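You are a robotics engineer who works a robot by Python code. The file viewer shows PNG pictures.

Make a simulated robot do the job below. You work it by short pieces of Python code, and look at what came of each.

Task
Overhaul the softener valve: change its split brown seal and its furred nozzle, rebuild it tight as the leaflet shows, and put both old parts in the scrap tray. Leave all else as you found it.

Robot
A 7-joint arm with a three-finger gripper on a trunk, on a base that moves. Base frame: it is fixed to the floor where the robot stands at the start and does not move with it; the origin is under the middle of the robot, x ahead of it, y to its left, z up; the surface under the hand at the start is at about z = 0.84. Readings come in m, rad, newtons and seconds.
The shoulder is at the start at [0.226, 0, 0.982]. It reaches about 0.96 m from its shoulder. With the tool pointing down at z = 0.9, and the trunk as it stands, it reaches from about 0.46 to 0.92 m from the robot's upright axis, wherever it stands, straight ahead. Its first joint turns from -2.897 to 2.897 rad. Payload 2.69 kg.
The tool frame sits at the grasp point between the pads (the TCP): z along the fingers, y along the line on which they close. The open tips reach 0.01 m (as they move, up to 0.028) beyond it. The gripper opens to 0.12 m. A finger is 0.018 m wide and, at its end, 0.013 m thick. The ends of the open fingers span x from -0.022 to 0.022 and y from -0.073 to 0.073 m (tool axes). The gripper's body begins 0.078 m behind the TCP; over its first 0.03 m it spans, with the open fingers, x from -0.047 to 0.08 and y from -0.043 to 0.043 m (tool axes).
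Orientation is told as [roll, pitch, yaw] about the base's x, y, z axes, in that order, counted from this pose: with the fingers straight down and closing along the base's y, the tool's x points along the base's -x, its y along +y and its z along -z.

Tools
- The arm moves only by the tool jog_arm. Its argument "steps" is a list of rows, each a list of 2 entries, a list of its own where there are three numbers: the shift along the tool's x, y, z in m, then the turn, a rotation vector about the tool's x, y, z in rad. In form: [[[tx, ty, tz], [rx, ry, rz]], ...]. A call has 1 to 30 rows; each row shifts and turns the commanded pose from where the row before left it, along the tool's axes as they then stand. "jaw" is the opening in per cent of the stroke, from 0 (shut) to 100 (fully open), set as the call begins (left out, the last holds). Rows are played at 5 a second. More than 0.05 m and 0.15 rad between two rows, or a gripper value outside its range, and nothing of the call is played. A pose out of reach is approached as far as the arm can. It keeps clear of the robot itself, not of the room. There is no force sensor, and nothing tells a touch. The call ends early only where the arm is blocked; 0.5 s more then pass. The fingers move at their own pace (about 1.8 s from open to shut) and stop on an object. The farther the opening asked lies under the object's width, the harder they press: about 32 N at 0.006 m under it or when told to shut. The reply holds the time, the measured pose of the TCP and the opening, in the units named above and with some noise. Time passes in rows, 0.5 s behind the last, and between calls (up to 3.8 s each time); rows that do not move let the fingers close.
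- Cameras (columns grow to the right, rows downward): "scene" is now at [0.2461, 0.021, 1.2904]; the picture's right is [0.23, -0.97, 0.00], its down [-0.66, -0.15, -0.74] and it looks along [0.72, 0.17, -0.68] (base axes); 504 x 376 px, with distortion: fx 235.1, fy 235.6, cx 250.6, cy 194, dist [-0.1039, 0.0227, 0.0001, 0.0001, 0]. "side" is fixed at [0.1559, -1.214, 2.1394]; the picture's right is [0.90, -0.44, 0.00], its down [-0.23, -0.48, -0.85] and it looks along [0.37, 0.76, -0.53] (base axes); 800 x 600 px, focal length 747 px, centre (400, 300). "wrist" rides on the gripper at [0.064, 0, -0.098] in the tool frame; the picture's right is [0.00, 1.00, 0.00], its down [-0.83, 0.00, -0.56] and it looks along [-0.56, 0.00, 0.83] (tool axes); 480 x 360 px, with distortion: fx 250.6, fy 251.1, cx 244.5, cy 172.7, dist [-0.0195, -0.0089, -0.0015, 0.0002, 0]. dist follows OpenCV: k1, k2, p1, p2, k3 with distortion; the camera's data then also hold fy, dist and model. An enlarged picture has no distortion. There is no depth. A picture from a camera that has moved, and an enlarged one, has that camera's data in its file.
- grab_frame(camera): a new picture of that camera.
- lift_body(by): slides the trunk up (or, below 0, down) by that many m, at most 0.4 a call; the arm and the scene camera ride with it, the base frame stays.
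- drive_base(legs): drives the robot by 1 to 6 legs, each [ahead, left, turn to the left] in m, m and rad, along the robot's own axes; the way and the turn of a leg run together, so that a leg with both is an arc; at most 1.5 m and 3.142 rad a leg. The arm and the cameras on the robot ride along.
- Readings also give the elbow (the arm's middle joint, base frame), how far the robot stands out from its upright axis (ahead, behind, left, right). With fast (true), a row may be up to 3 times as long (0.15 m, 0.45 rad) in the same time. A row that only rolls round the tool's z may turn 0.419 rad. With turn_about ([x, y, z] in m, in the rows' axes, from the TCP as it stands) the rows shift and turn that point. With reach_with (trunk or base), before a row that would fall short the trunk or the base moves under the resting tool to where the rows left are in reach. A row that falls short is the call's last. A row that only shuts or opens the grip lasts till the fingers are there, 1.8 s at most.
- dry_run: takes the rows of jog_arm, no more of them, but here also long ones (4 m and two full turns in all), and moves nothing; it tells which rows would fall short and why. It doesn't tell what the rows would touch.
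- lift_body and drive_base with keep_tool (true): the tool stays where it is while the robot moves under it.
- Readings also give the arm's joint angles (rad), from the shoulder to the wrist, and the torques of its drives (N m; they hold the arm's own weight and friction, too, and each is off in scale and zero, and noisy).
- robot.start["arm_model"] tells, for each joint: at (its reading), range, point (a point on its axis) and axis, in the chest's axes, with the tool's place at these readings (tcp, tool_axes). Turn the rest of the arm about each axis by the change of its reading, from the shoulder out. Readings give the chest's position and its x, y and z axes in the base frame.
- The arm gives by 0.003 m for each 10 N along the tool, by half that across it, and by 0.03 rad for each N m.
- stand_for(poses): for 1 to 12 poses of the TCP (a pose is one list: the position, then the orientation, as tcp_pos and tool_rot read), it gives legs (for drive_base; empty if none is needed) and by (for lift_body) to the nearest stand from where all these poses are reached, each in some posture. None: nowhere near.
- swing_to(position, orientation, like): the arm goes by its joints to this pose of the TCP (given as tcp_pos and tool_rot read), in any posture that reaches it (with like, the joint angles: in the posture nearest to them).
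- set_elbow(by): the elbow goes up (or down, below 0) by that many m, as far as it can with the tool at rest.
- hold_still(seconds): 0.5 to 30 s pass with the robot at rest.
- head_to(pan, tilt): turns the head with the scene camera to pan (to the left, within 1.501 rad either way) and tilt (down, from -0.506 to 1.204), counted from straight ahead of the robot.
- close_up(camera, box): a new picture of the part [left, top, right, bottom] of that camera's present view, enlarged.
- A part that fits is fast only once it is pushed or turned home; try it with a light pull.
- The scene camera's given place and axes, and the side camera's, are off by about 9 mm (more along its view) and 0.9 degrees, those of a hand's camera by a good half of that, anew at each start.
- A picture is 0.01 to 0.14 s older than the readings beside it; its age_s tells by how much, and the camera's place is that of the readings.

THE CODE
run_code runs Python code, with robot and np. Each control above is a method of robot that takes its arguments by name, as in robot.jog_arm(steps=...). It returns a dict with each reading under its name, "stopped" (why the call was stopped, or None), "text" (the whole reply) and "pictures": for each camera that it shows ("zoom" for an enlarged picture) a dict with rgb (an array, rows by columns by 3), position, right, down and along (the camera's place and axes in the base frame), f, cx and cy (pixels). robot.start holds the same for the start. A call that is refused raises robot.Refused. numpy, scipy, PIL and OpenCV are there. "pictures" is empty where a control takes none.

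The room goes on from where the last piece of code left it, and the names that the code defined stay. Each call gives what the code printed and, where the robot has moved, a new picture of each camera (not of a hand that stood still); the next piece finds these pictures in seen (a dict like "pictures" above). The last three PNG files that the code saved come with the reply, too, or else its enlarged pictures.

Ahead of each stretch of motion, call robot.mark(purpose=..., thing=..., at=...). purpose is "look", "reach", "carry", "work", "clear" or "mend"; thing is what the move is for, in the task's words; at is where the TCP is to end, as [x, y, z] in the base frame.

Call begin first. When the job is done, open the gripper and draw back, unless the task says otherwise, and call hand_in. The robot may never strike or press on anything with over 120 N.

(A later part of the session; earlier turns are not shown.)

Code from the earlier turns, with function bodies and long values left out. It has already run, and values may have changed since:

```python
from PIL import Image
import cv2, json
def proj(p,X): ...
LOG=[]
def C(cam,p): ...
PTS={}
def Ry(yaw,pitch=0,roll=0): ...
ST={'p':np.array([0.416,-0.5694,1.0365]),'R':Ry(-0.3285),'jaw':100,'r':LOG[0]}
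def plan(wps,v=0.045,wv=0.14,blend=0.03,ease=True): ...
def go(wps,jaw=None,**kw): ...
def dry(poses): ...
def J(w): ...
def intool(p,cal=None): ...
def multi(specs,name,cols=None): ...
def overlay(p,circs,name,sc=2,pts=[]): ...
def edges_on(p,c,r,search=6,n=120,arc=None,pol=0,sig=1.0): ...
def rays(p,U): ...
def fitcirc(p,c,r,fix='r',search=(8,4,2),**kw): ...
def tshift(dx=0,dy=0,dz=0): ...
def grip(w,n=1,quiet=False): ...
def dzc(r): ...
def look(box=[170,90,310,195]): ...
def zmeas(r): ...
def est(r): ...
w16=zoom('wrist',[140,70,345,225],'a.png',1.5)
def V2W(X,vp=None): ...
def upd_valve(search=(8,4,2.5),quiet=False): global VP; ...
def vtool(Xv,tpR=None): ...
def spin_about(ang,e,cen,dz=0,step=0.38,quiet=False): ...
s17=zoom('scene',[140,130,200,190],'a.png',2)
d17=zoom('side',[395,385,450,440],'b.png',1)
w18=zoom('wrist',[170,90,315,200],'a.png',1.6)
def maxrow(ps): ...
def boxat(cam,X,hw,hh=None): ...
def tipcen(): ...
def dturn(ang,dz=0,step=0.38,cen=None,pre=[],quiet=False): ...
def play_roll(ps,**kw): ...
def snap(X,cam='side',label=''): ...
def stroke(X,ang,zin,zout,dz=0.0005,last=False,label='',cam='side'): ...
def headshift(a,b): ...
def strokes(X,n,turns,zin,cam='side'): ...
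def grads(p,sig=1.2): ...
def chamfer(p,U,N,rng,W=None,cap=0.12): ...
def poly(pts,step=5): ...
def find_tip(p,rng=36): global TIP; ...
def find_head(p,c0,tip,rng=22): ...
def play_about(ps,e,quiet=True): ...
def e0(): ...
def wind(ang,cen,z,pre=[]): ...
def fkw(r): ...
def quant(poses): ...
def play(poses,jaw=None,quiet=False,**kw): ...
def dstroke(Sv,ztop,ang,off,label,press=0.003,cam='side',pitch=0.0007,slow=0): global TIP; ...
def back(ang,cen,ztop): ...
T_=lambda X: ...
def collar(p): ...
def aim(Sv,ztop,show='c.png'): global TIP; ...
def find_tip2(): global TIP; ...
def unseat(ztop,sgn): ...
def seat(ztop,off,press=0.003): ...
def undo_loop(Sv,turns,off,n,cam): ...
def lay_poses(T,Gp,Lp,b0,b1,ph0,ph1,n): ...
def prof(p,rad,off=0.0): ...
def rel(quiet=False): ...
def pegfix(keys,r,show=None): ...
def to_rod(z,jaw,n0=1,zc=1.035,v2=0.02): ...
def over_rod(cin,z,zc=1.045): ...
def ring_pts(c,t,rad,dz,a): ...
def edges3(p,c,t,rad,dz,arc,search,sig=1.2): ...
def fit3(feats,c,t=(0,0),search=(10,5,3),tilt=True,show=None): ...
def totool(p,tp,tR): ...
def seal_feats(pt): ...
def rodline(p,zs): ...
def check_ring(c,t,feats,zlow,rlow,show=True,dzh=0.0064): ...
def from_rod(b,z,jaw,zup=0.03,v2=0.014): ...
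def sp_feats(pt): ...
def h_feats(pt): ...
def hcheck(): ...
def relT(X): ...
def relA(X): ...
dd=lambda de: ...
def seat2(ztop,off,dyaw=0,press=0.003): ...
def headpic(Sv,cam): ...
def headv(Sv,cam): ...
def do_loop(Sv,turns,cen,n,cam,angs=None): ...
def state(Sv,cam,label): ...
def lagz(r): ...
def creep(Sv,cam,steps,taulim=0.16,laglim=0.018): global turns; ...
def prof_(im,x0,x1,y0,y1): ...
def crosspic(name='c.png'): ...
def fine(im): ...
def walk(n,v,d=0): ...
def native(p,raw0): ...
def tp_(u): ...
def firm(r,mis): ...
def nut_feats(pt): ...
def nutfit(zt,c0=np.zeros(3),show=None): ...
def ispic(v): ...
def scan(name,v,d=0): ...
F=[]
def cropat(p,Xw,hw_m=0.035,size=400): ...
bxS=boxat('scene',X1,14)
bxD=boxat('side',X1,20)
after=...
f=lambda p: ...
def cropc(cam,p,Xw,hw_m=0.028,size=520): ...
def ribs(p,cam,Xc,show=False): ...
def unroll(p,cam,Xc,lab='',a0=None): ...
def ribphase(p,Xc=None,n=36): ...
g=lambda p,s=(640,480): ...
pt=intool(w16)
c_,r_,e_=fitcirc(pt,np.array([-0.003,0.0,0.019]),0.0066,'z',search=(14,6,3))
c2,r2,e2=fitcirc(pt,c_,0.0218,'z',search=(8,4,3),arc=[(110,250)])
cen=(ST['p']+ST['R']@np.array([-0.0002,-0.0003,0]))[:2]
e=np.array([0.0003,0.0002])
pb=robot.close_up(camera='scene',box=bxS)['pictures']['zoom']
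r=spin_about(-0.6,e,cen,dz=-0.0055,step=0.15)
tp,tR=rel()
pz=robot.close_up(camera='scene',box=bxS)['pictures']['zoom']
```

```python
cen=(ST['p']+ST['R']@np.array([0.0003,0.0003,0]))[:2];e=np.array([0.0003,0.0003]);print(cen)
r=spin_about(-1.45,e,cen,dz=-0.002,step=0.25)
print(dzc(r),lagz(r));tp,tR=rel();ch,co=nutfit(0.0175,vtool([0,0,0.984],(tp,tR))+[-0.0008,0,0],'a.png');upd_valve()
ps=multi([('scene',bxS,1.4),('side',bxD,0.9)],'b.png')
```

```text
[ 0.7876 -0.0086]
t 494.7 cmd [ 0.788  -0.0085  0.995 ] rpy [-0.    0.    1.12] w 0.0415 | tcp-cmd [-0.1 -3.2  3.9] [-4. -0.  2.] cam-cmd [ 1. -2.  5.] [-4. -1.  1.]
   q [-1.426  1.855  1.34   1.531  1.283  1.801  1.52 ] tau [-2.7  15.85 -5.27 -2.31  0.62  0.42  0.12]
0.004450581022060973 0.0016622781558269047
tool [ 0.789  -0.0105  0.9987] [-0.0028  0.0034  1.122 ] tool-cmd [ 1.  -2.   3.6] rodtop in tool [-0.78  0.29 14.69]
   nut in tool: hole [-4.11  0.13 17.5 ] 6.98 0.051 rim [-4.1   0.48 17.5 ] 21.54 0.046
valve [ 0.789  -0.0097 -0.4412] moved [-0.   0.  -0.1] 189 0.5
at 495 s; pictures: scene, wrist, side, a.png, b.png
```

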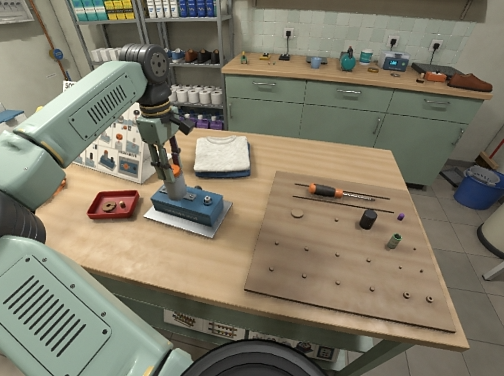

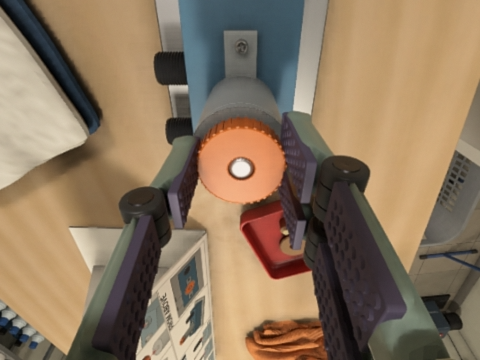

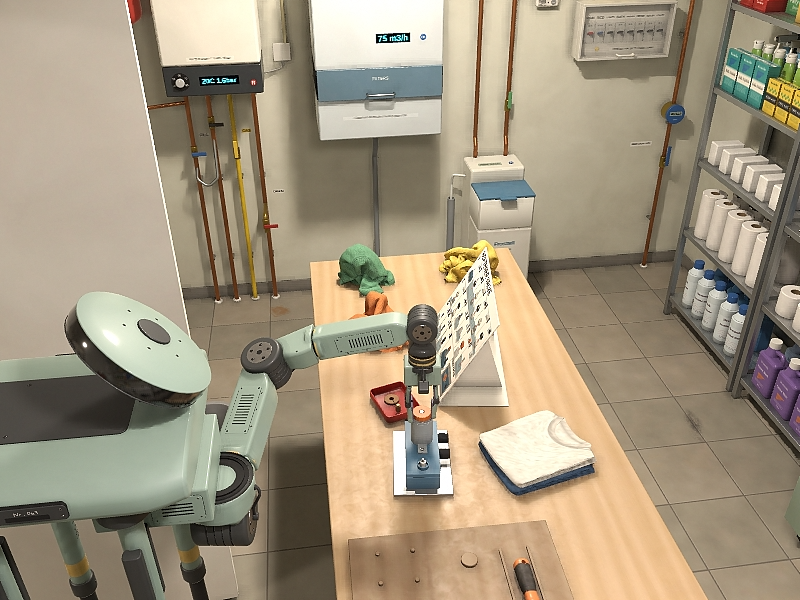

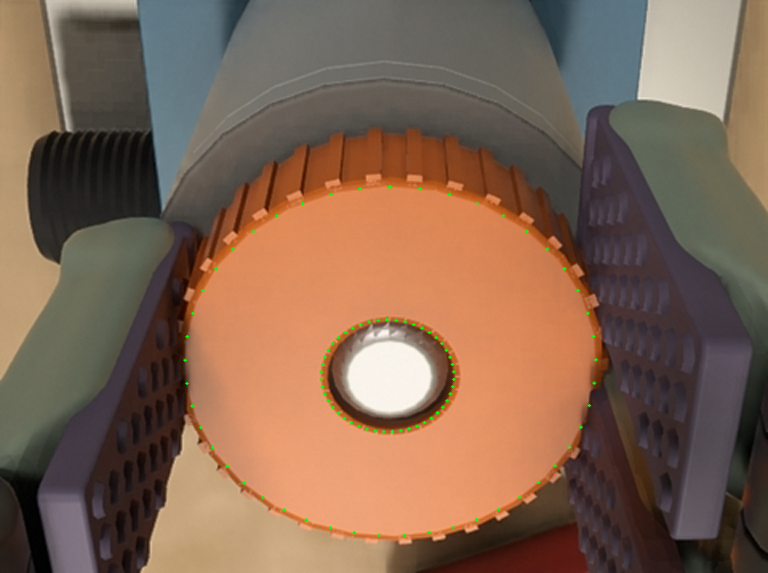

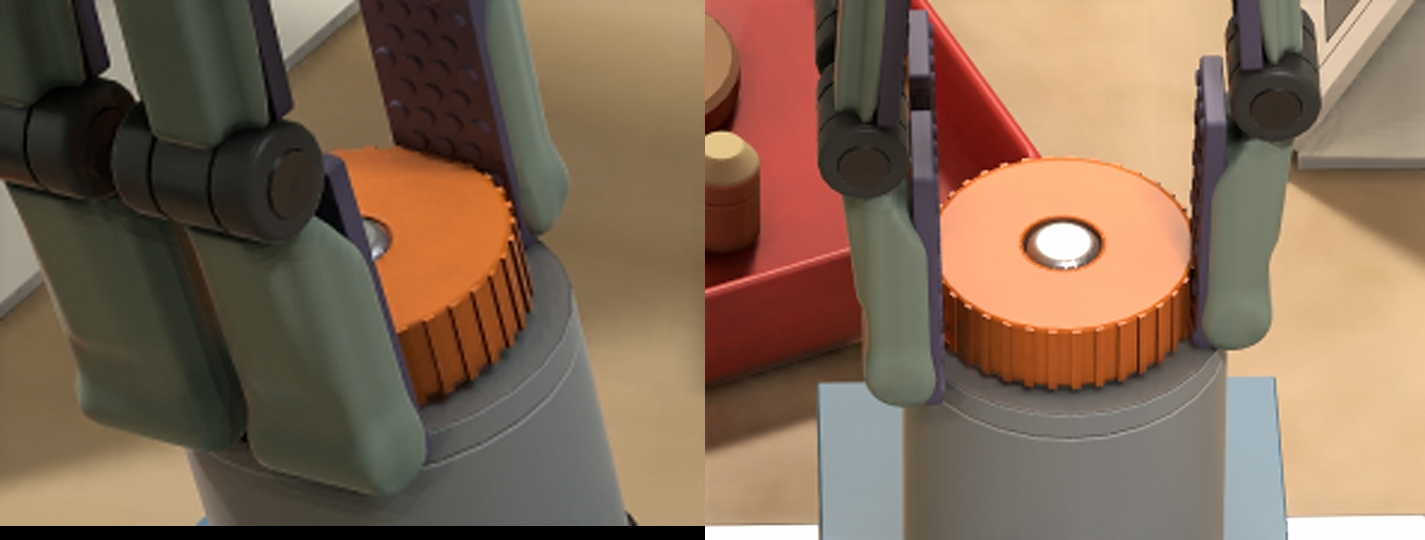

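```python
robot.mark(purpose='mend',thing='orange nut',at=[0.788,-0.0085,1.005])
d0=robot.close_up(camera='side',box=bxD)['pictures']['zoom']
p=ST['p'].copy()
r=play([(np.r_[p[:2],0.998],ST['R']),(np.r_[p[:2],1.002],ST['R']),(np.r_[p[:2],1.0045],ST['R'])],jaw=J(0.050));tp,tR=rel()
d1=robot.close_up(camera='side',box=bxD)['pictures']['zoom']
def sidecrop(p): return cv2.resize(p['rgb'][130:480,200:600],None,fx=1.3,fy=1.3,interpolation=cv2.INTER_CUBIC)
Image.fromarray(np.hstack([sidecrop(after[1]),sidecrop(d0),sidecrop(d1)])).save('b.png')
ch,co=nutfit(tp[2]-0.9835,vtool([0,0,0.984],(tp,tR))+[-0.0008,0,0],'a.png')
```

```text
t 495.6 cmd [ 0.788  -0.0085  1.0045] rpy [-0.    0.    1.12] w 0.0497 | tcp-cmd [0.9 0.8 0.9] [-4. -2.  2.] cam-cmd [ 2.1 -0.2  0.8] [-5. -2. -1.]
   q [-1.426  1.862  1.333  1.518  1.279  1.808  1.529] tau [-0.14 19.5  -8.81 -2.62 -0.38 -0.02 -0.02]
tool [ 0.7893 -0.0085  1.0033] [-0.0034  0.004   1.1196] tool-cmd [ 1.4 -0.  -1.3] rodtop in tool [ 1.11 -0.22 19.27]
   nut in tool: hole [ 1.63 -0.15 19.76] 6.63 0.077 rim [ 1.76 -0.74 19.76] 21.43 0.113
at 496 s; pictures: scene, wrist, side, b.png, a.png
```

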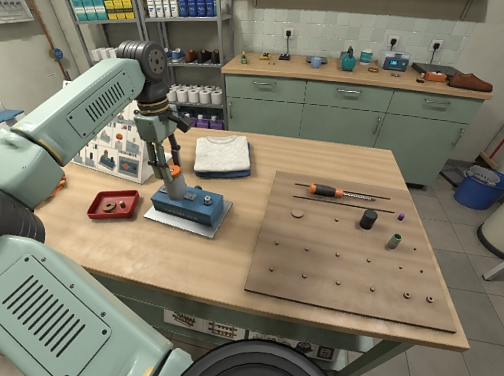

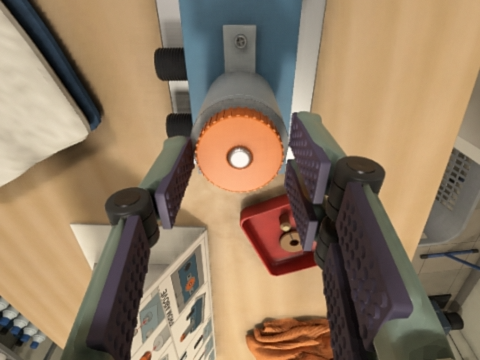

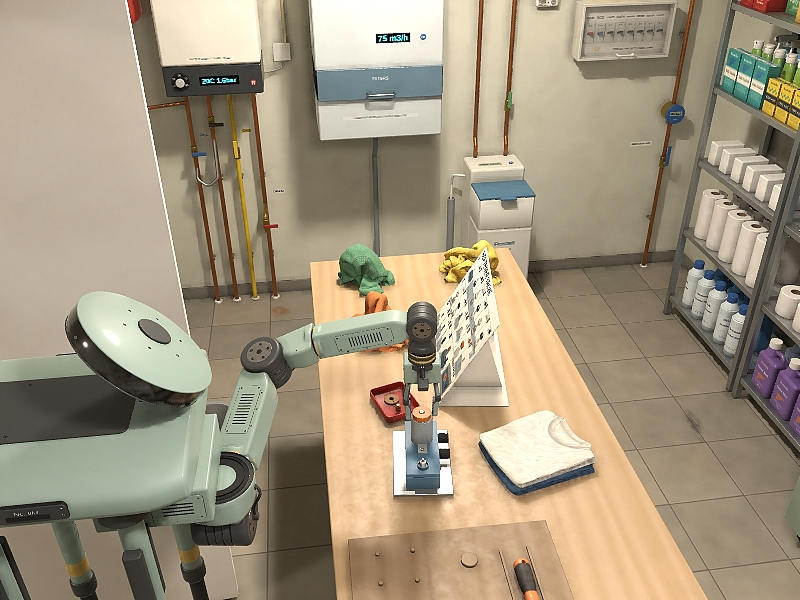

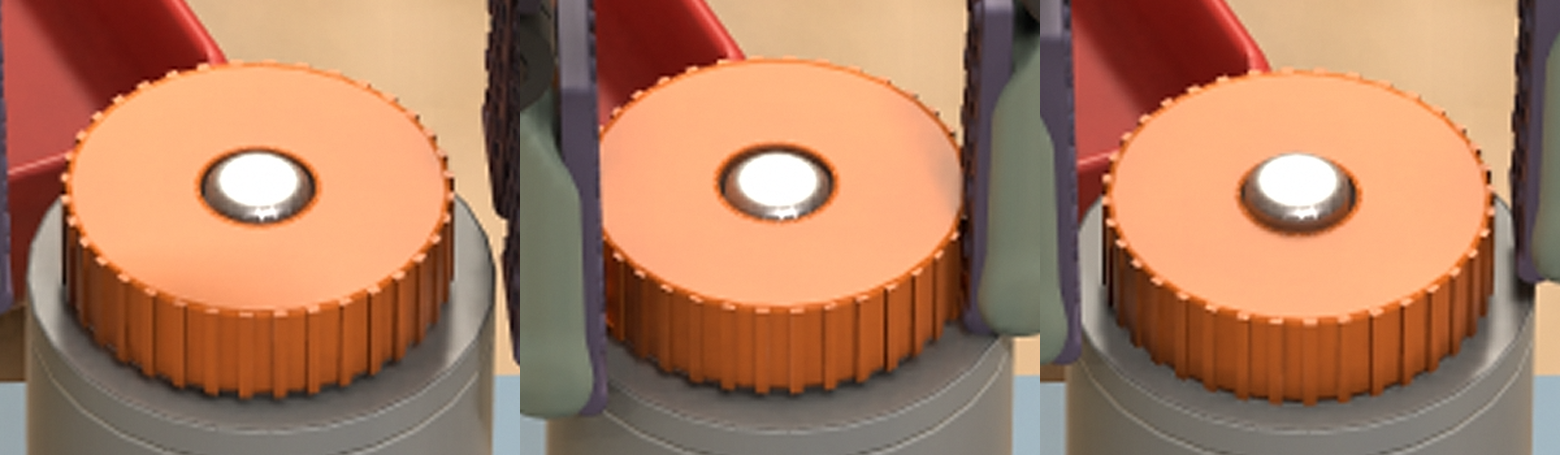

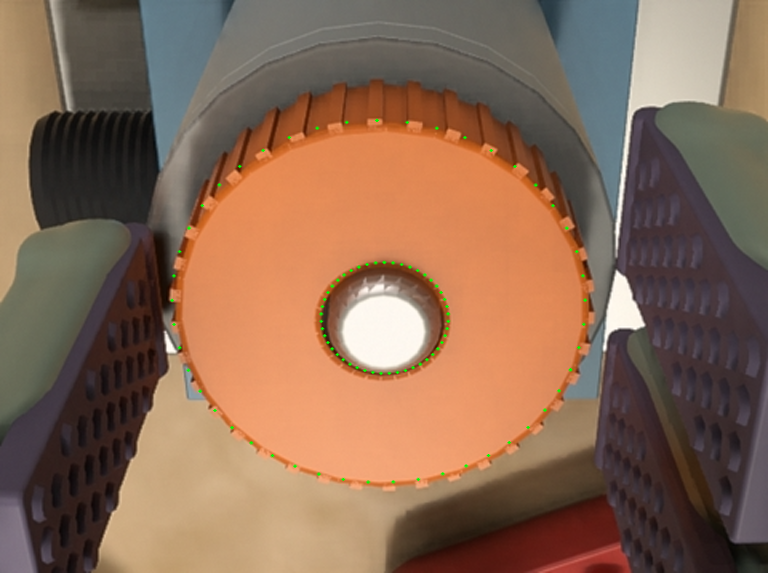

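```python
def nutz(p=None):
    """height of the nut's top against its first (home) height, from the side camera"""
    p=p or robot.close_up(camera='side',box=bxD)['pictures']['zoom'];q=C('side',p);c=V2W([0,0,0.984])
    cf,rf,ef=fitcirc(q,c,0.0045,'z',search=(8,5,3),pol=-1)
    a0=np.degrees(np.arctan2(q['position'][1]-c[1],q['position'][0]-c[0]))
    best=[]
    cr,rr,er=fitcirc(q,np.r_[cf[:2],0.9835],0.0218,'zr',search=(14,8,4),arc=[(a0+150,a0+210)])
    U=edges_on(q,np.r_[cf[:2],0.9835],0.0218,16,arc=[(a0+160,a0+200)]);V=rays(q,U);o=q['position']
    zs=np.linspace(0.975,0.995,201);err=[np.median(np.abs(np.hypot(*((o+V*((z-o[2])/V[:,2])[:,None])[:,:2]-cf[:2]).T)-0.0218)) for z in zs]
    return round(zs[int(np.argmin(err))],4),np.round(cf,4),round(rf,4)
for n,p in [('after',after[1]),('d0',d0),('d1',d1)]: print(n,nutz(p))
p=tshift(0.0012,-0.0005,0);p[2]=1.002
robot.mark(purpose='mend',thing='orange nut',at=[p[0],p[1],1.002])
r=play([(p,ST['R'])]*2,jaw=J(0.0355));r=grip(0.0355,1);z0=zmeas(r);tp0,_=rel()
r=go([(p+[0,0,0.011],ST['R'],0.004)],ease=False);print(zmeas(r)-z0);tp,tR=rel()
ch,co=nutfit(tp0[2]-0.9825,np.array([0.0,0.0005,0]),'a.png')
ps=multi([('scene',bxS,1.4),('side',bxD,0.9)],'b.png')
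```

```text
after (np.float64(0.9833), array([ 0.7891, -0.0091,  0.984 ]), np.float64(0.0047))
d0 (np.float64(0.9832), array([ 0.7891, -0.009 ,  0.984 ]), np.float64(0.0047))
d1 (np.float64(0.9822), array([ 0.7889, -0.0092,  0.984 ]), np.float64(0.0046))
t 496.6 cmd [ 0.7879 -0.0098  1.002 ] rpy [-0.    0.    1.12] w 0.0424 | tcp-cmd [0.  1.4 2.2] [-7. -5.  2.] cam-cmd [1.2 0.2 2.8] [-3. -4.  2.]
   q [-1.426  1.862  1.335  1.525  1.279  1.805  1.522] tau [ 0.   18.46 -7.16 -1.73 -0.56  0.2  -0.02]
t 496.9 cmd [ 0.7879 -0.0098  1.002 ] rpy [-0.    0.    1.12] w 0.0424 | tcp-cmd [0.1 1.3 2.3] [-6. -3.  2.] cam-cmd [1.2 0.1 3. ] [-2. -2.  2.]
   q [-1.424  1.862  1.335  1.522  1.279  1.808  1.524] tau [ 0.06 18.02 -6.86 -1.56 -0.37  0.08 -0.03]
tool [ 0.7891 -0.0097  1.0035] [-0.003   0.0012  1.1225] tool-cmd [1.3 0.1 1.5] rodtop in tool [ 0.01  0.15 19.54]
t 498.0 cmd [ 0.7879 -0.0098  1.013 ] rpy [-0.    0.    1.12] w 0.0424 | tcp-cmd [ 1.5 -0.2 -0.3] [-4.  3.  1.] cam-cmd [ 1.9 -0.4  0.1] [-3.  4.  0.]
   q [-1.415  1.874  1.328  1.503  1.269  1.824  1.531] tau [-0.02 19.68 -8.29 -2.85 -0.29 -0.11 -0.06]
0.008240879460039263
tool [ 0.7895 -0.0101  1.0123] [0.0022 0.0047 1.1206] tool-cmd [ 1.6 -0.3 -0.8] rodtop in tool [-0.31  0.53 28.26]
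   nut in tool: hole [-1.36  0.32 21.04] 6.51 0.04 rim [-1.47  0.3  21.04] 21.23 0.046
at 498 s; pictures: scene, wrist, side, a.png, b.png
```

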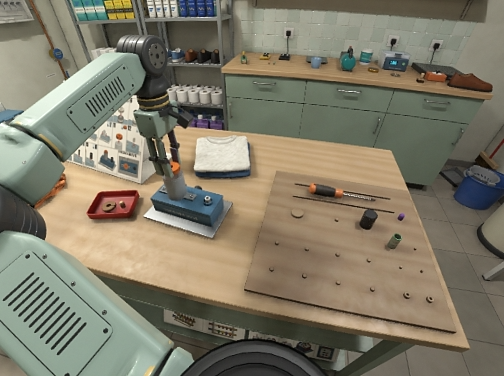

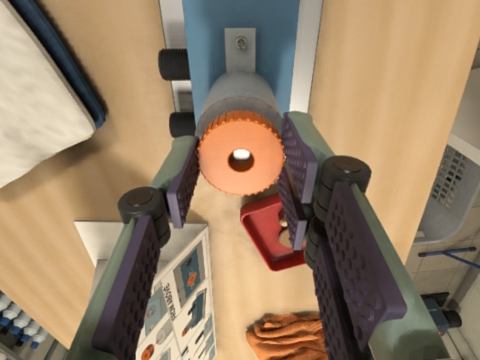

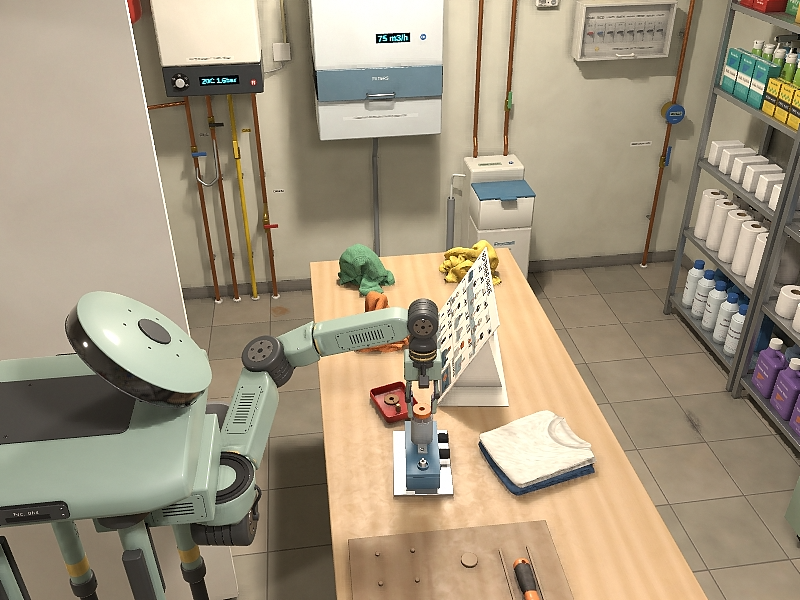

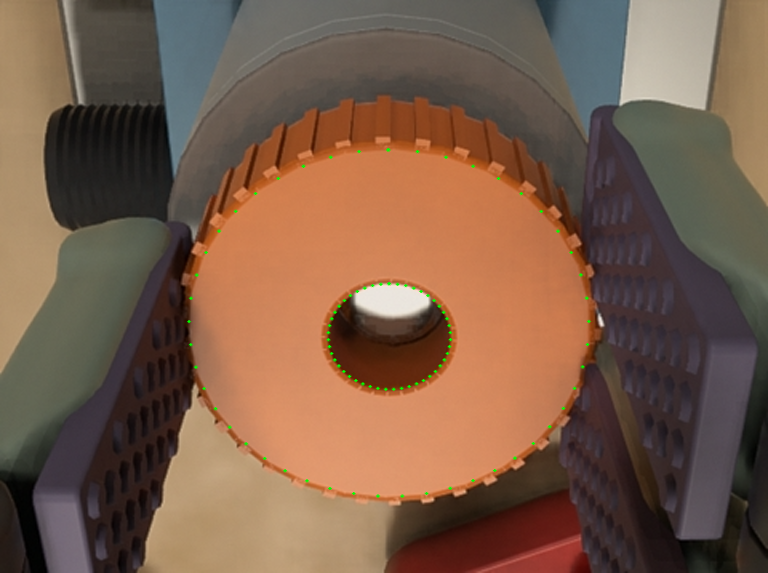

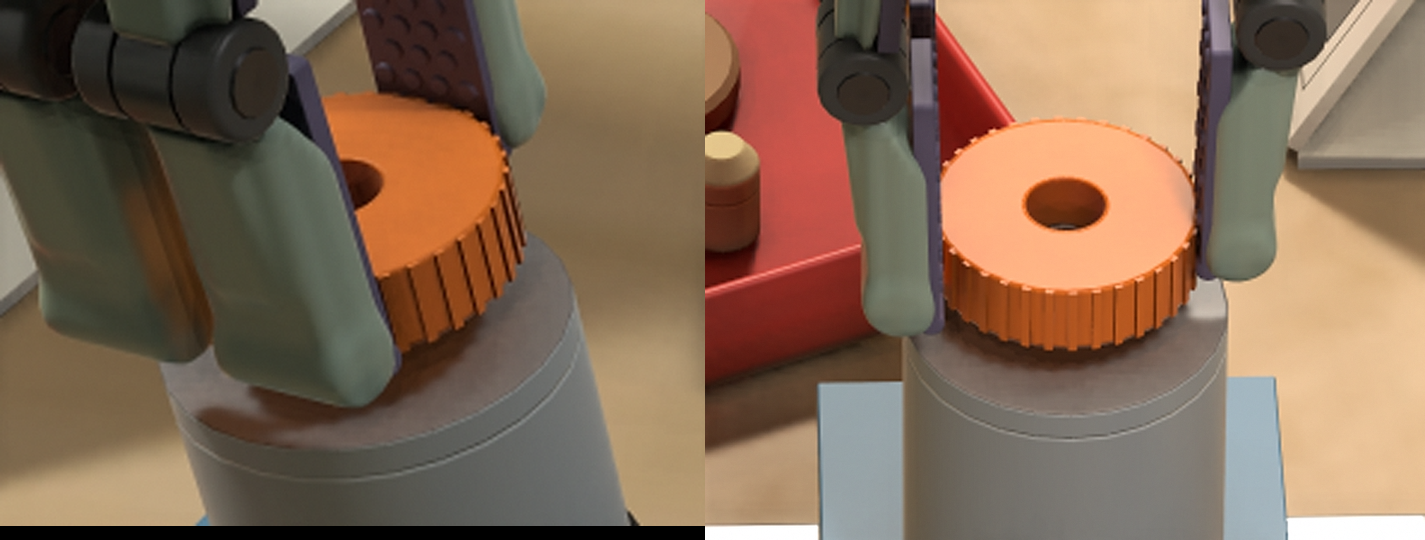

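```python
robot.mark(purpose='work',thing='orange nut',at=[0.7879,-0.0098,1.004])
p=ST['p'].copy()
r=go([(np.r_[p[:2],1.008],ST['R'],0.003),(np.r_[p[:2],1.0035],ST['R'],0.0012)],ease=False);print('z',zmeas(r),'on housing',z0);tp,tR=rel()
d2=robot.close_up(camera='side',box=bxD)['pictures']['zoom'];print(nutz(d2))
Image.fromarray(np.hstack([sidecrop(after[1]),sidecrop(d1),sidecrop(d2)])).save('b.png')
ch,co=nutfit(0.021,np.array([-0.0014,0.0003,0]),'a.png')
```

```text
t 499.4 cmd [ 0.7879 -0.0098  1.0035] rpy [-0.    0.    1.12] w 0.0424 | tcp-cmd [2.1 0.4 1.7] [-3.  5.  2.] cam-cmd [ 1.4 -0.3 -1.5] [-2.  5.  3.]
   q [-1.421  1.862  1.337  1.517  1.278  1.812  1.525] tau [-0.74 19.34 -8.62 -2.48 -0.23 -0.16 -0.05]
z 1.0036160228273827 on housing 1.004664399072011
tool [ 0.7893 -0.01    1.0031] [0.0032 0.0041 1.1235] tool-cmd [ 1.4 -0.3 -0.4] rodtop in tool [-0.3   0.33 19.11]
(np.float64(0.9841), array([ 0.7891, -0.009 ,  0.984 ]), np.float64(0.0047))
   nut in tool: hole [-1.41  0.32 21.  ] 6.56 0.038 rim [-1.45  0.31 21.  ] 21.24 0.05
at 499 s; pictures: scene, wrist, side, b.png, a.png
```

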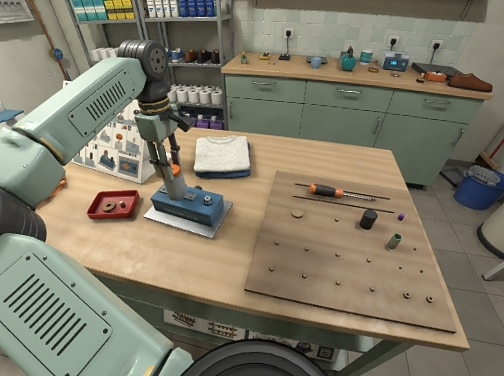

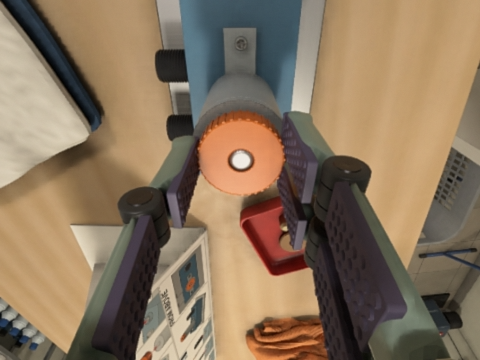

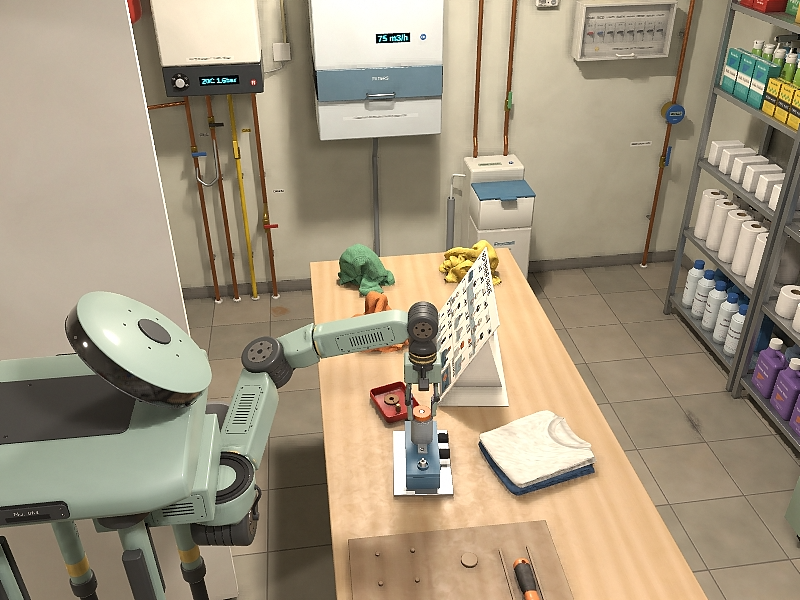

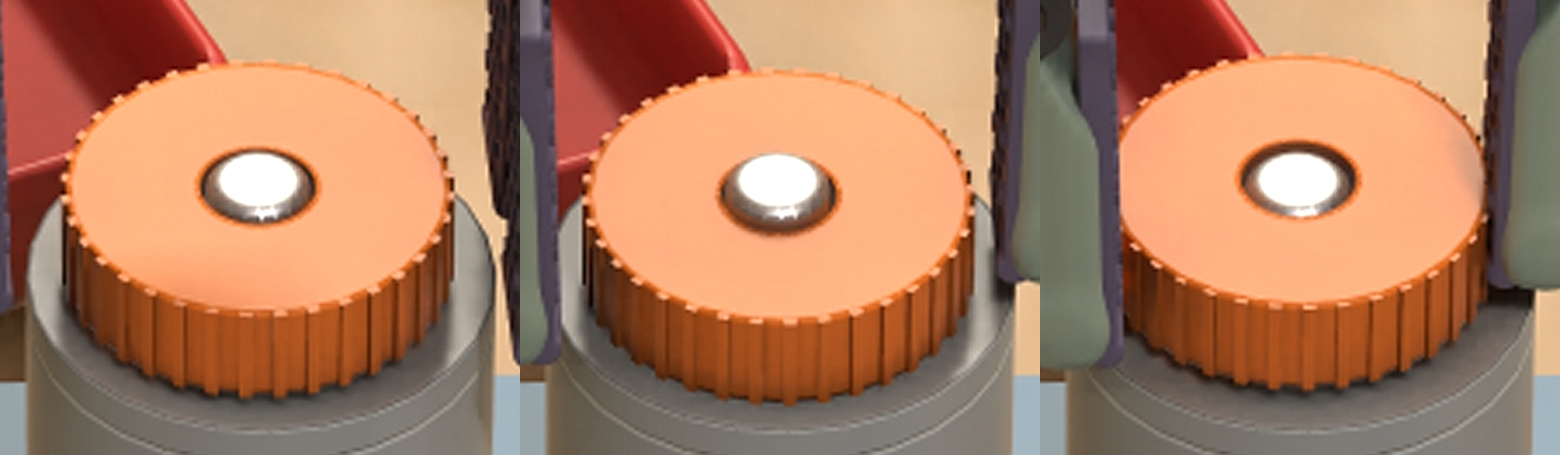

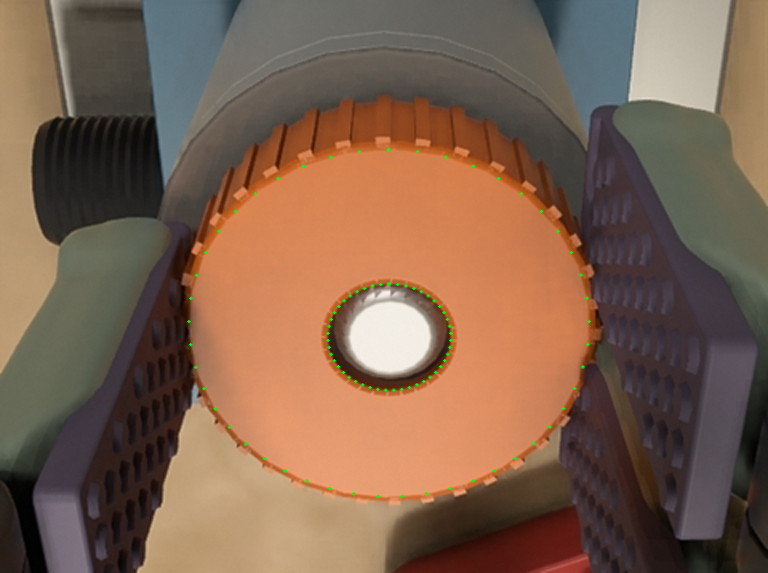

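```python
r=go([(np.r_[p[:2],0.9995],ST['R'],0.002)],ease=False);print('z',zmeas(r));tp,tR=rel()
d3=robot.close_up(camera='side',box=bxD)['pictures']['zoom'];print(nutz(d3))
Image.fromarray(np.hstack([sidecrop(after[1]),sidecrop(d2),sidecrop(d3)])).save('b.png')
ch,co=nutfit(0.021,np.array([-0.0014,0.0003,0]),'a.png')
```

```text
t 500.2 cmd [ 0.7879 -0.0098  0.9995] rpy [-0.    0.    1.12] w 0.0424 | tcp-cmd [ 1.7 -0.1  5.5] [-6. -1.  2.] cam-cmd [3.1 0.1 4.7] [-3.  0.  3.]
   q [-1.422  1.861  1.337  1.522  1.279  1.808  1.524] tau [-0.73 15.95 -5.87 -1.19 -0.37  0.14 -0.01]
z 1.0045989396120159
tool [ 0.7896 -0.009   1.003 ] [-0.0006  0.0033  1.1234] tool-cmd [1.7 0.8 3.4] rodtop in tool [ 0.77  0.18 18.96]
(np.float64(0.9832), array([ 0.7891, -0.0091,  0.984 ]), np.float64(0.0047))
   nut in tool: hole [-1.46  0.34 21.  ] 6.57 0.007 rim [-1.52  0.34 21.  ] 21.2 0.072
at 500 s; pictures: scene, wrist, side, b.png, a.png
```

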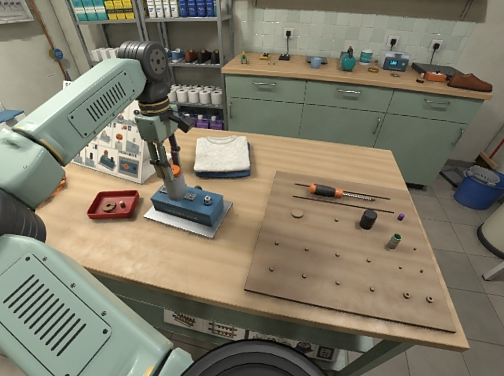

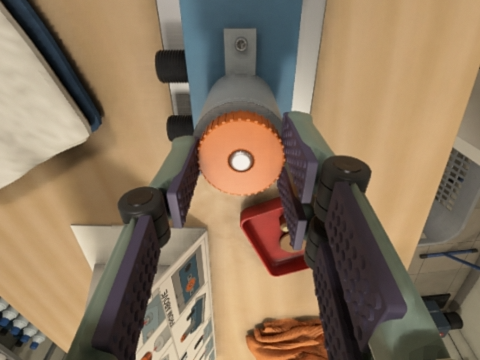

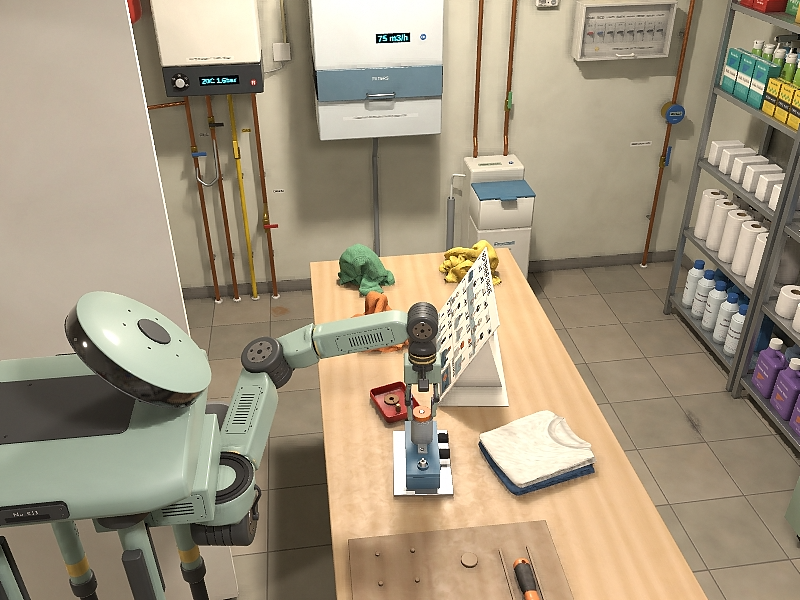

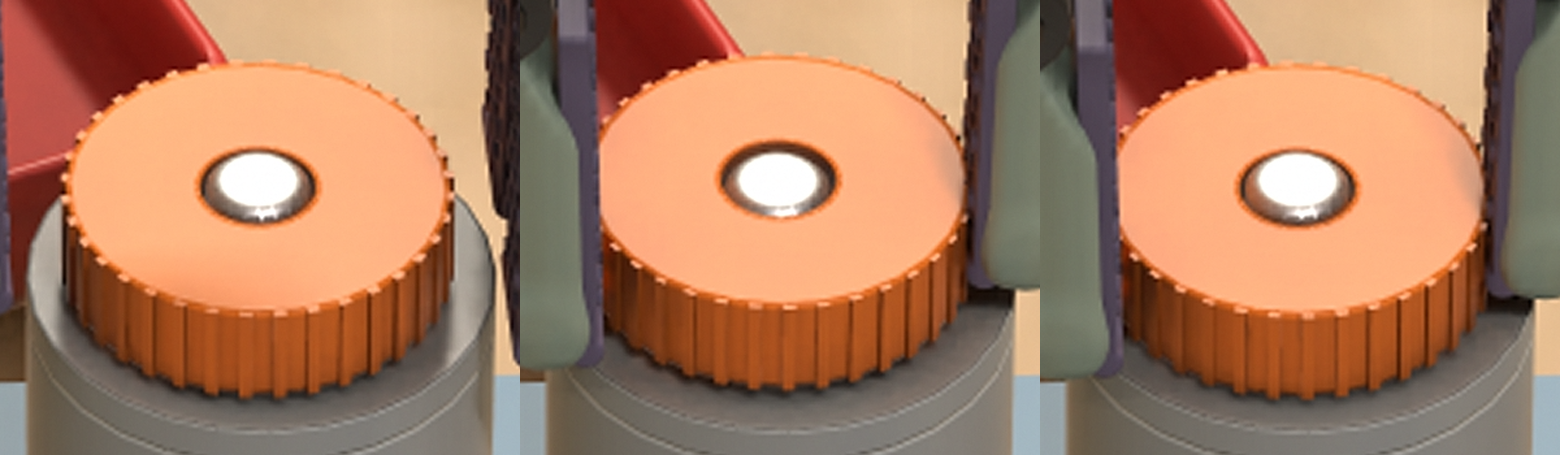

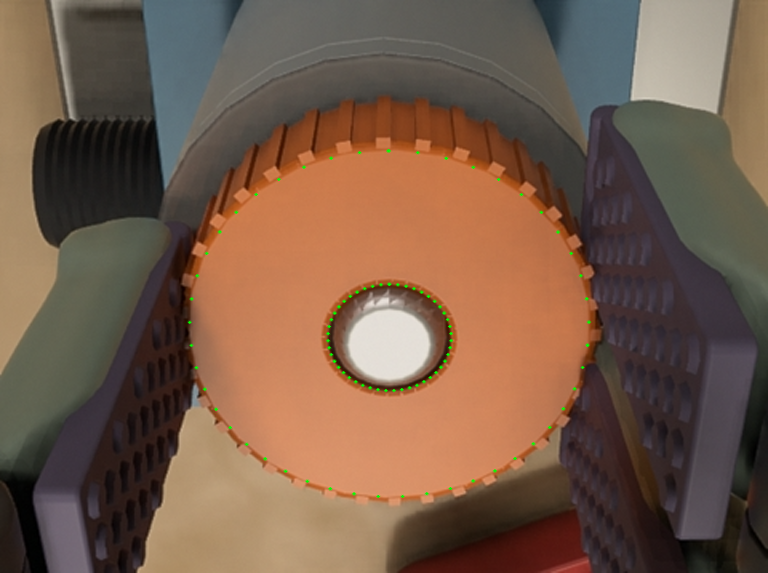

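```python
r=go([(np.r_[p[:2],0.9945],ST['R'],0.0025)],ease=False);print('z',zmeas(r));tp,tR=rel()
d4=robot.close_up(camera='side',box=bxD)['pictures']['zoom'];print(nutz(d4))
robot.mark(purpose='clear',thing='orange nut',at=[0.7879,-0.0098,1.003])
r=play([(np.r_[p[:2],0.9985],ST['R']),(np.r_[p[:2],1.002],ST['R'])],quiet=True)
r=grip(0.054,1)
d5=robot.close_up(camera='side',box=bxD)['pictures']['zoom'];print(nutz(d5));upd_valve()
Image.fromarray(np.hstack([sidecrop(after[1]),sidecrop(d4),sidecrop(d5)])).save('b.png')
```

```text
t 501.0 cmd [ 0.7879 -0.0098  0.9945] rpy [-0.    0.    1.12] w 0.042 | tcp-cmd [ 1.2 -0.3  9.7] [-3. -4.  2.] cam-cmd [1.5 0.2 8.9] [-2. -5.  2.]
   q [-1.424  1.861  1.337  1.525  1.283  1.805  1.52 ] tau [-0.55 12.15 -1.83 -0.08 -0.56  0.26 -0.04]
z 1.0038181073436232
tool [ 0.7893 -0.0096  1.0026] [-0.005  -0.0005  1.1227] tool-cmd [1.4 0.2 8.1] rodtop in tool [ 0.21  0.3  18.63]
(np.float64(0.9832), array([ 0.7891, -0.0091,  0.984 ]), np.float64(0.0047))
t 502.4 cmd [ 0.7879 -0.0098  1.002 ] rpy [-0.    0.    1.12] w 0.054 | tcp-cmd [0.7 1.  1.4] [-4. -3.  3.] cam-cmd [2.7 0.4 2. ] [-7. -1.  2.]
   q [-1.428  1.859  1.335  1.525  1.281  1.806  1.524] tau [-0.13 20.23 -8.38 -2.62 -0.36 -0.01  0.02]
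(np.float64(0.9832), array([ 0.7891, -0.0091,  0.984 ]), np.float64(0.0047))
valve [ 0.7891 -0.0096 -0.4413] moved [ 0.   0.  -0.1] 191 0.5
at 502 s; pictures: scene, wrist, side, b.png
```

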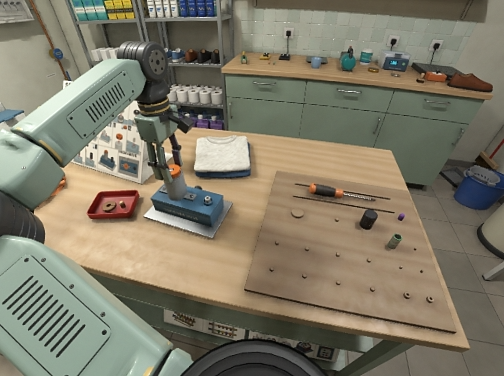

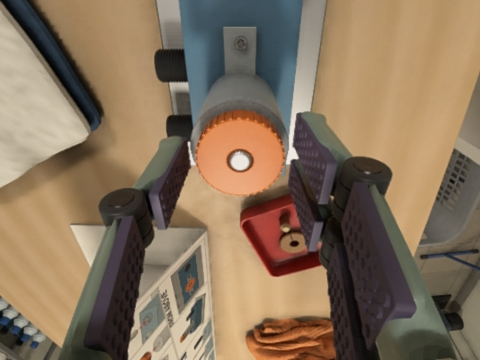

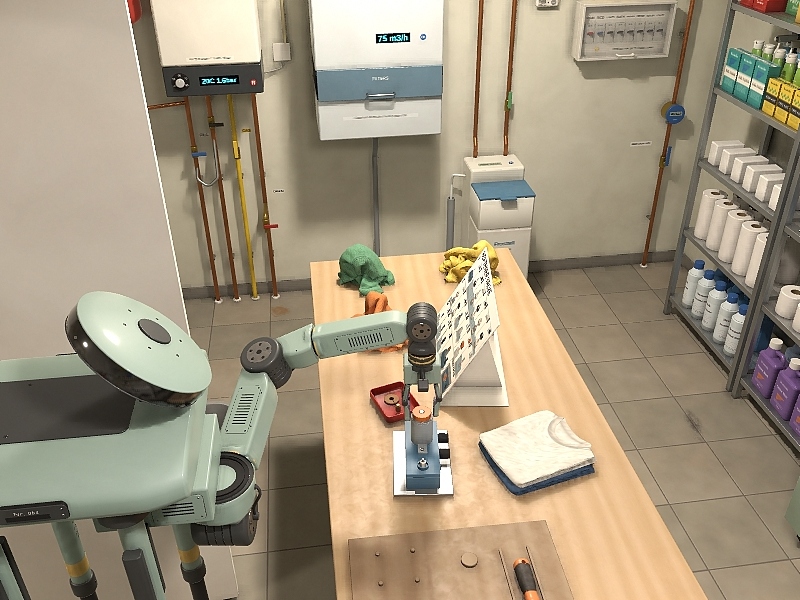

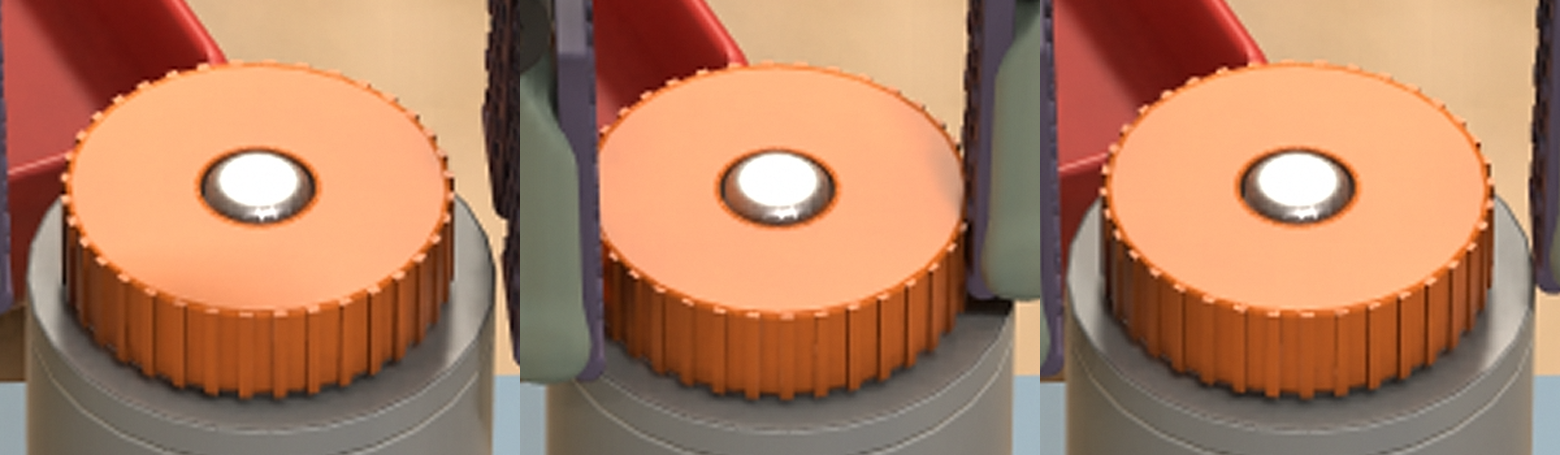

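```python
for r_ in LOG:
    c=r_['cmd'][0] if 'cmd' in r_ else None
    if c is not None and 150<r_['time_s']<470 and np.hypot(c[0]-0.787,c[1]+0.009)<0.012 and c[2]<1.06: print(r_['time_s'],np.round(c,4),np.round((np.array(r_['tcp_pos'])-c)*1000,1),r_['joint torques'][1:4],r_['gripper_width'])
Image.fromarray(np.hstack([g(F[82][1]),g(F[120][1])])).save('a.png')
Image.fromarray(np.hstack([g(F[125][1]),g(F[129][1])])).save('b.png')
```

```text
231.1 [ 0.7873 -0.0091  1.04  ] [3.7 0.2 0.4] [20.28, -7.52, -2.11] 0.039
232.7 [ 0.7862 -0.0099  0.972 ] [3.7 1.3 2.4] [19.63, -9.21, -1.99] 0.067
233.6 [ 0.7864 -0.0089  0.969 ] [ 1.7 -0.5  2.4] [19.55, -8.7, -1.73] 0.0522
234.8 [ 0.7864 -0.0089  0.978 ] [0.7 0.4 0.1] [20.03, -9.01, -2.04] 0.0522
244.1 [ 0.786  -0.0102  1.035 ] [ 1.3  0.4 -0.2] [20.37, -7.95, -2.24] 0.0594
245.3 [ 0.7869 -0.0093  0.9835] [ 0.3 -0.1 -0.4] [19.68, -9.18, -1.87] 0.0516
246.2 [ 0.7873 -0.0089  0.984 ] [ 0.9 -0.3  0.6] [20.08, -8.83, -2.52] 0.041
247.3 [ 0.7873 -0.0089  0.996 ] [ 1.8  0.  -0.2] [19.81, -9.16, -3.03] 0.041
255.6 [ 0.7873 -0.0089  0.975 ] [ 2.1  0.4 -0.7] [19.38, -9.31, -2.04] 0.0525
256.3 [ 0.7868 -0.01    0.9742] [2.5 0.7 0.1] [19.5, -8.75, -2.36] 0.0385
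258.2 [ 0.7868 -0.01    1.032 ] [ 0.7 -1.3 -0.1] [20.16, -8.2, -2.43] 0.0385
266.4 [ 0.7868 -0.0097  0.965 ] [1.9 0.2 0.3] [20.11, -8.85, -1.97] 0.0525
267.6 [ 0.7868 -0.0097  0.965 ] [1.9 0.1 0.5] [19.91, -8.92, -1.69] 0.0409
284.3 [ 0.7879 -0.0088  1.02  ] [ 2.4  0.1 -0.6] [19.38, -8.33, -2.3] 0.0404
285.1 [ 0.7865 -0.0089  1.018 ] [ 1.7 -1.   0.6] [20.22, -7.97, -2.29] 0.0404
286.5 [ 0.7872 -0.0088  1.006 ] [1.1 0.  1.9] [19.7, -8.27, -2.74] 0.0404
287.9 [ 0.7872 -0.0089  0.966 ] [-0.2 -0.   0.4] [19.03, -8.53, -2.36] 0.0404
296.4 [ 0.7863 -0.0098  1.0195] [0.3 0.3 0.6] [19.11, -8.59, -2.42] 0.0393
298.5 [ 0.7869 -0.0098  0.9745] [1.5 0.1 0.9] [19.19, -7.99, -1.57] 0.0393
306.6 [ 0.787  -0.01    1.0185] [ 2.3 -1.   1. ] [19.49, -8.32, -2.39] 0.0412
308.5 [ 0.7865 -0.0103  0.9842] [1.3 0.5 0.6] [19.51, -8.56, -2.22] 0.0412
317.6 [ 0.7867 -0.0098  1.041 ] [ 3.8  0.  -0.9] [19.54, -8.61, -2.69] 0.0524
319.7 [ 0.7861 -0.0095  0.9925] [2.3 0.1 0.4] [19.71, -9.13, -1.73] 0.0524
321.0 [ 0.7863 -0.0092  0.9765] [ 1.5  0.2 -0.8] [19.45, -9.0, -2.44] 0.0524
322.2 [ 0.7866 -0.0091  0.9685] [2.6 1.5 1.3] [19.83, -8.22, -2.33] 0.0524
323.0 [ 0.7868 -0.0092  0.9655] [2.3 1.5 4.2] [18.69, -7.43, -2.07] 0.0524
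at 502 s; pictures: a.png, b.png
```

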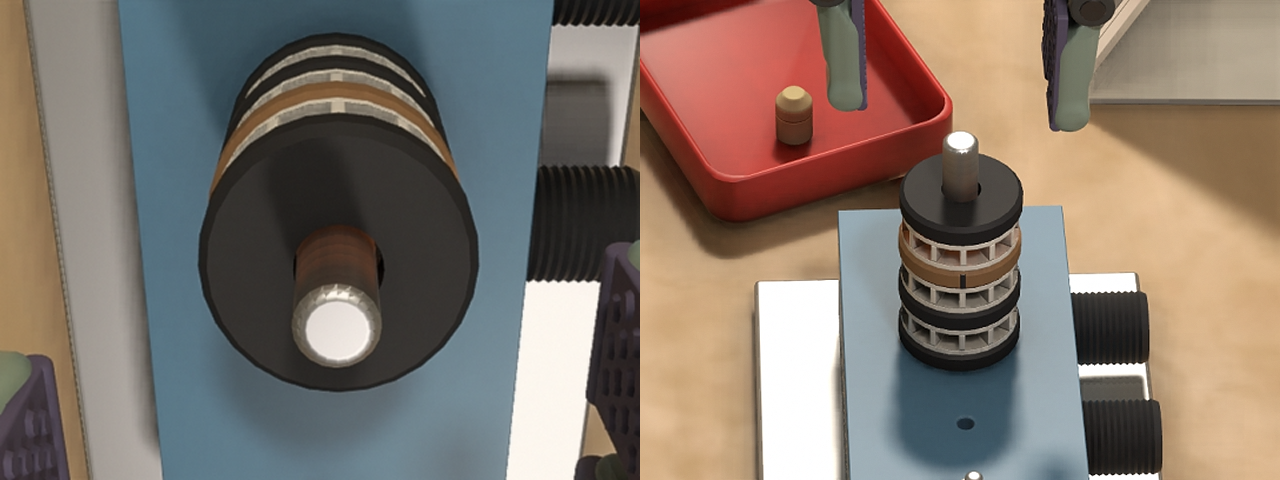

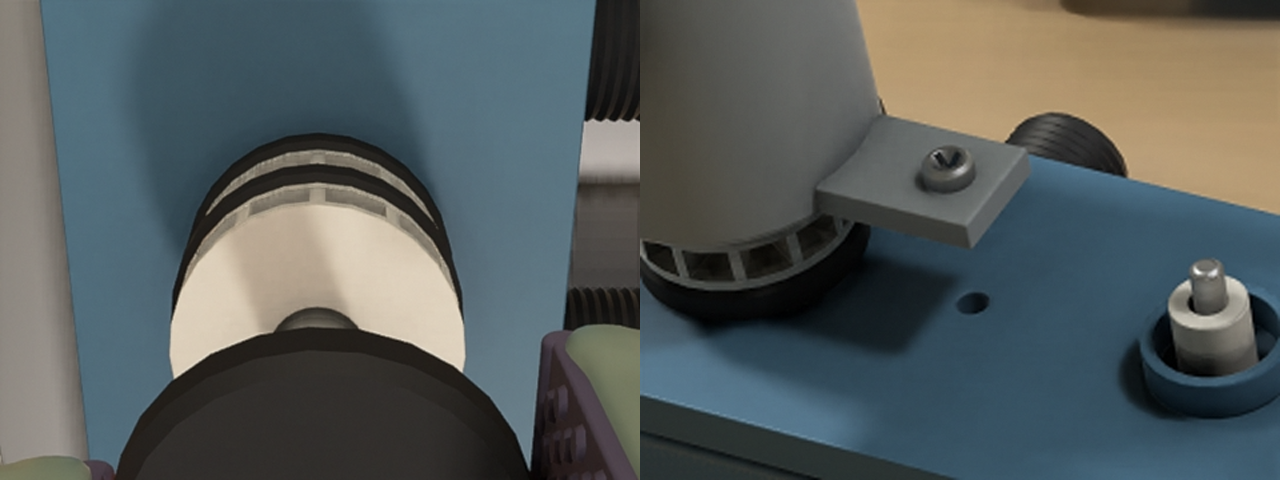

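```python
R=Ry(1.12);N0=PTS['noz']
robot.mark(purpose='reach',thing='new nozzle',at=[N0[0],N0[1],0.882])
p=ST['p'].copy()
wps=[(np.r_[p[:2],1.035],R,0.02),(np.r_[N0[0]+0.012,N0[1]+0.06,0.965],R),(np.r_[N0[0]-0.001,N0[1],0.925],R,0.03)]
ps=plan(wps,blend=0.015);print(len(ps));print(dry(ps))
```

```text
18
every row is in reach
{'stopped': None, 'text': 'every row is in reach', 'every row is in reach': '', 'pictures': {}}
at 502 s; pictures: scene, wrist, side
```

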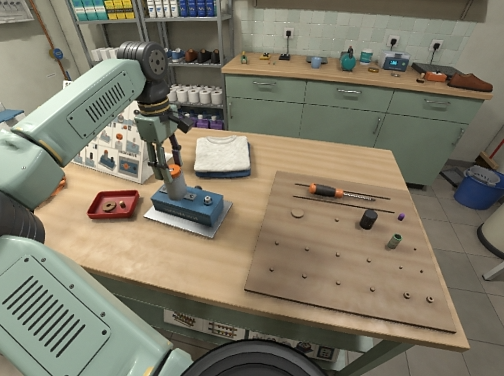

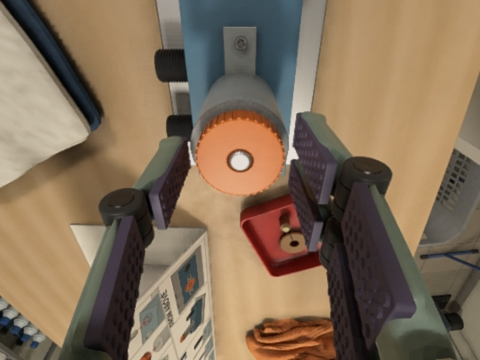

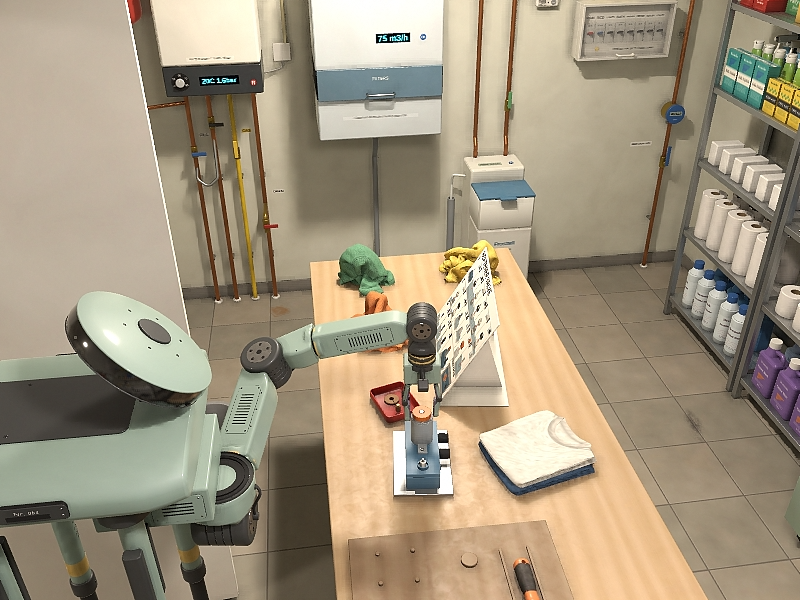

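```python
r=play(ps)
pe,Re=est(r);c=Re.T@(N0-pe);print(c)
p0=intool(robot.grab_frame(camera='wrist')['pictures']['wrist']);u=proj(p0,c+[0,0,0.008])[0]
pw=look([float(u[0]-48),float(u[1]-36),float(u[0]+48),float(u[1]+36)]);pt=intool(pw)
overlay(pt,[(c,0.004),(c+[0,0,0.005],0.007),(c+[0,0,0.02],0.007)],'a.png',1.6)
multi([('scene',boxat('scene',N0,21),1.4),('side',boxat('side',N0,34),0.9)],'b.png');
```

```text
t 506.3 cmd [ 0.6762 -0.6319  0.925 ] rpy [-0.    0.    1.12] w 0.054 | tcp-cmd [ 5.3 -0.5  0.7] [3. 1. 5.] cam-cmd [ 6.9 -0.2  1.5] [ 2. -2.  4.]
   q [-0.082  1.864  1.627  1.208  1.278  1.625  0.564] tau [-0.83 23.32 -8.34 -2.19 -0.22 -0.15 -0.03]
[0.0021 0.0047 0.0588]
at 506 s; pictures: scene, wrist, side, a.png, b.png
```

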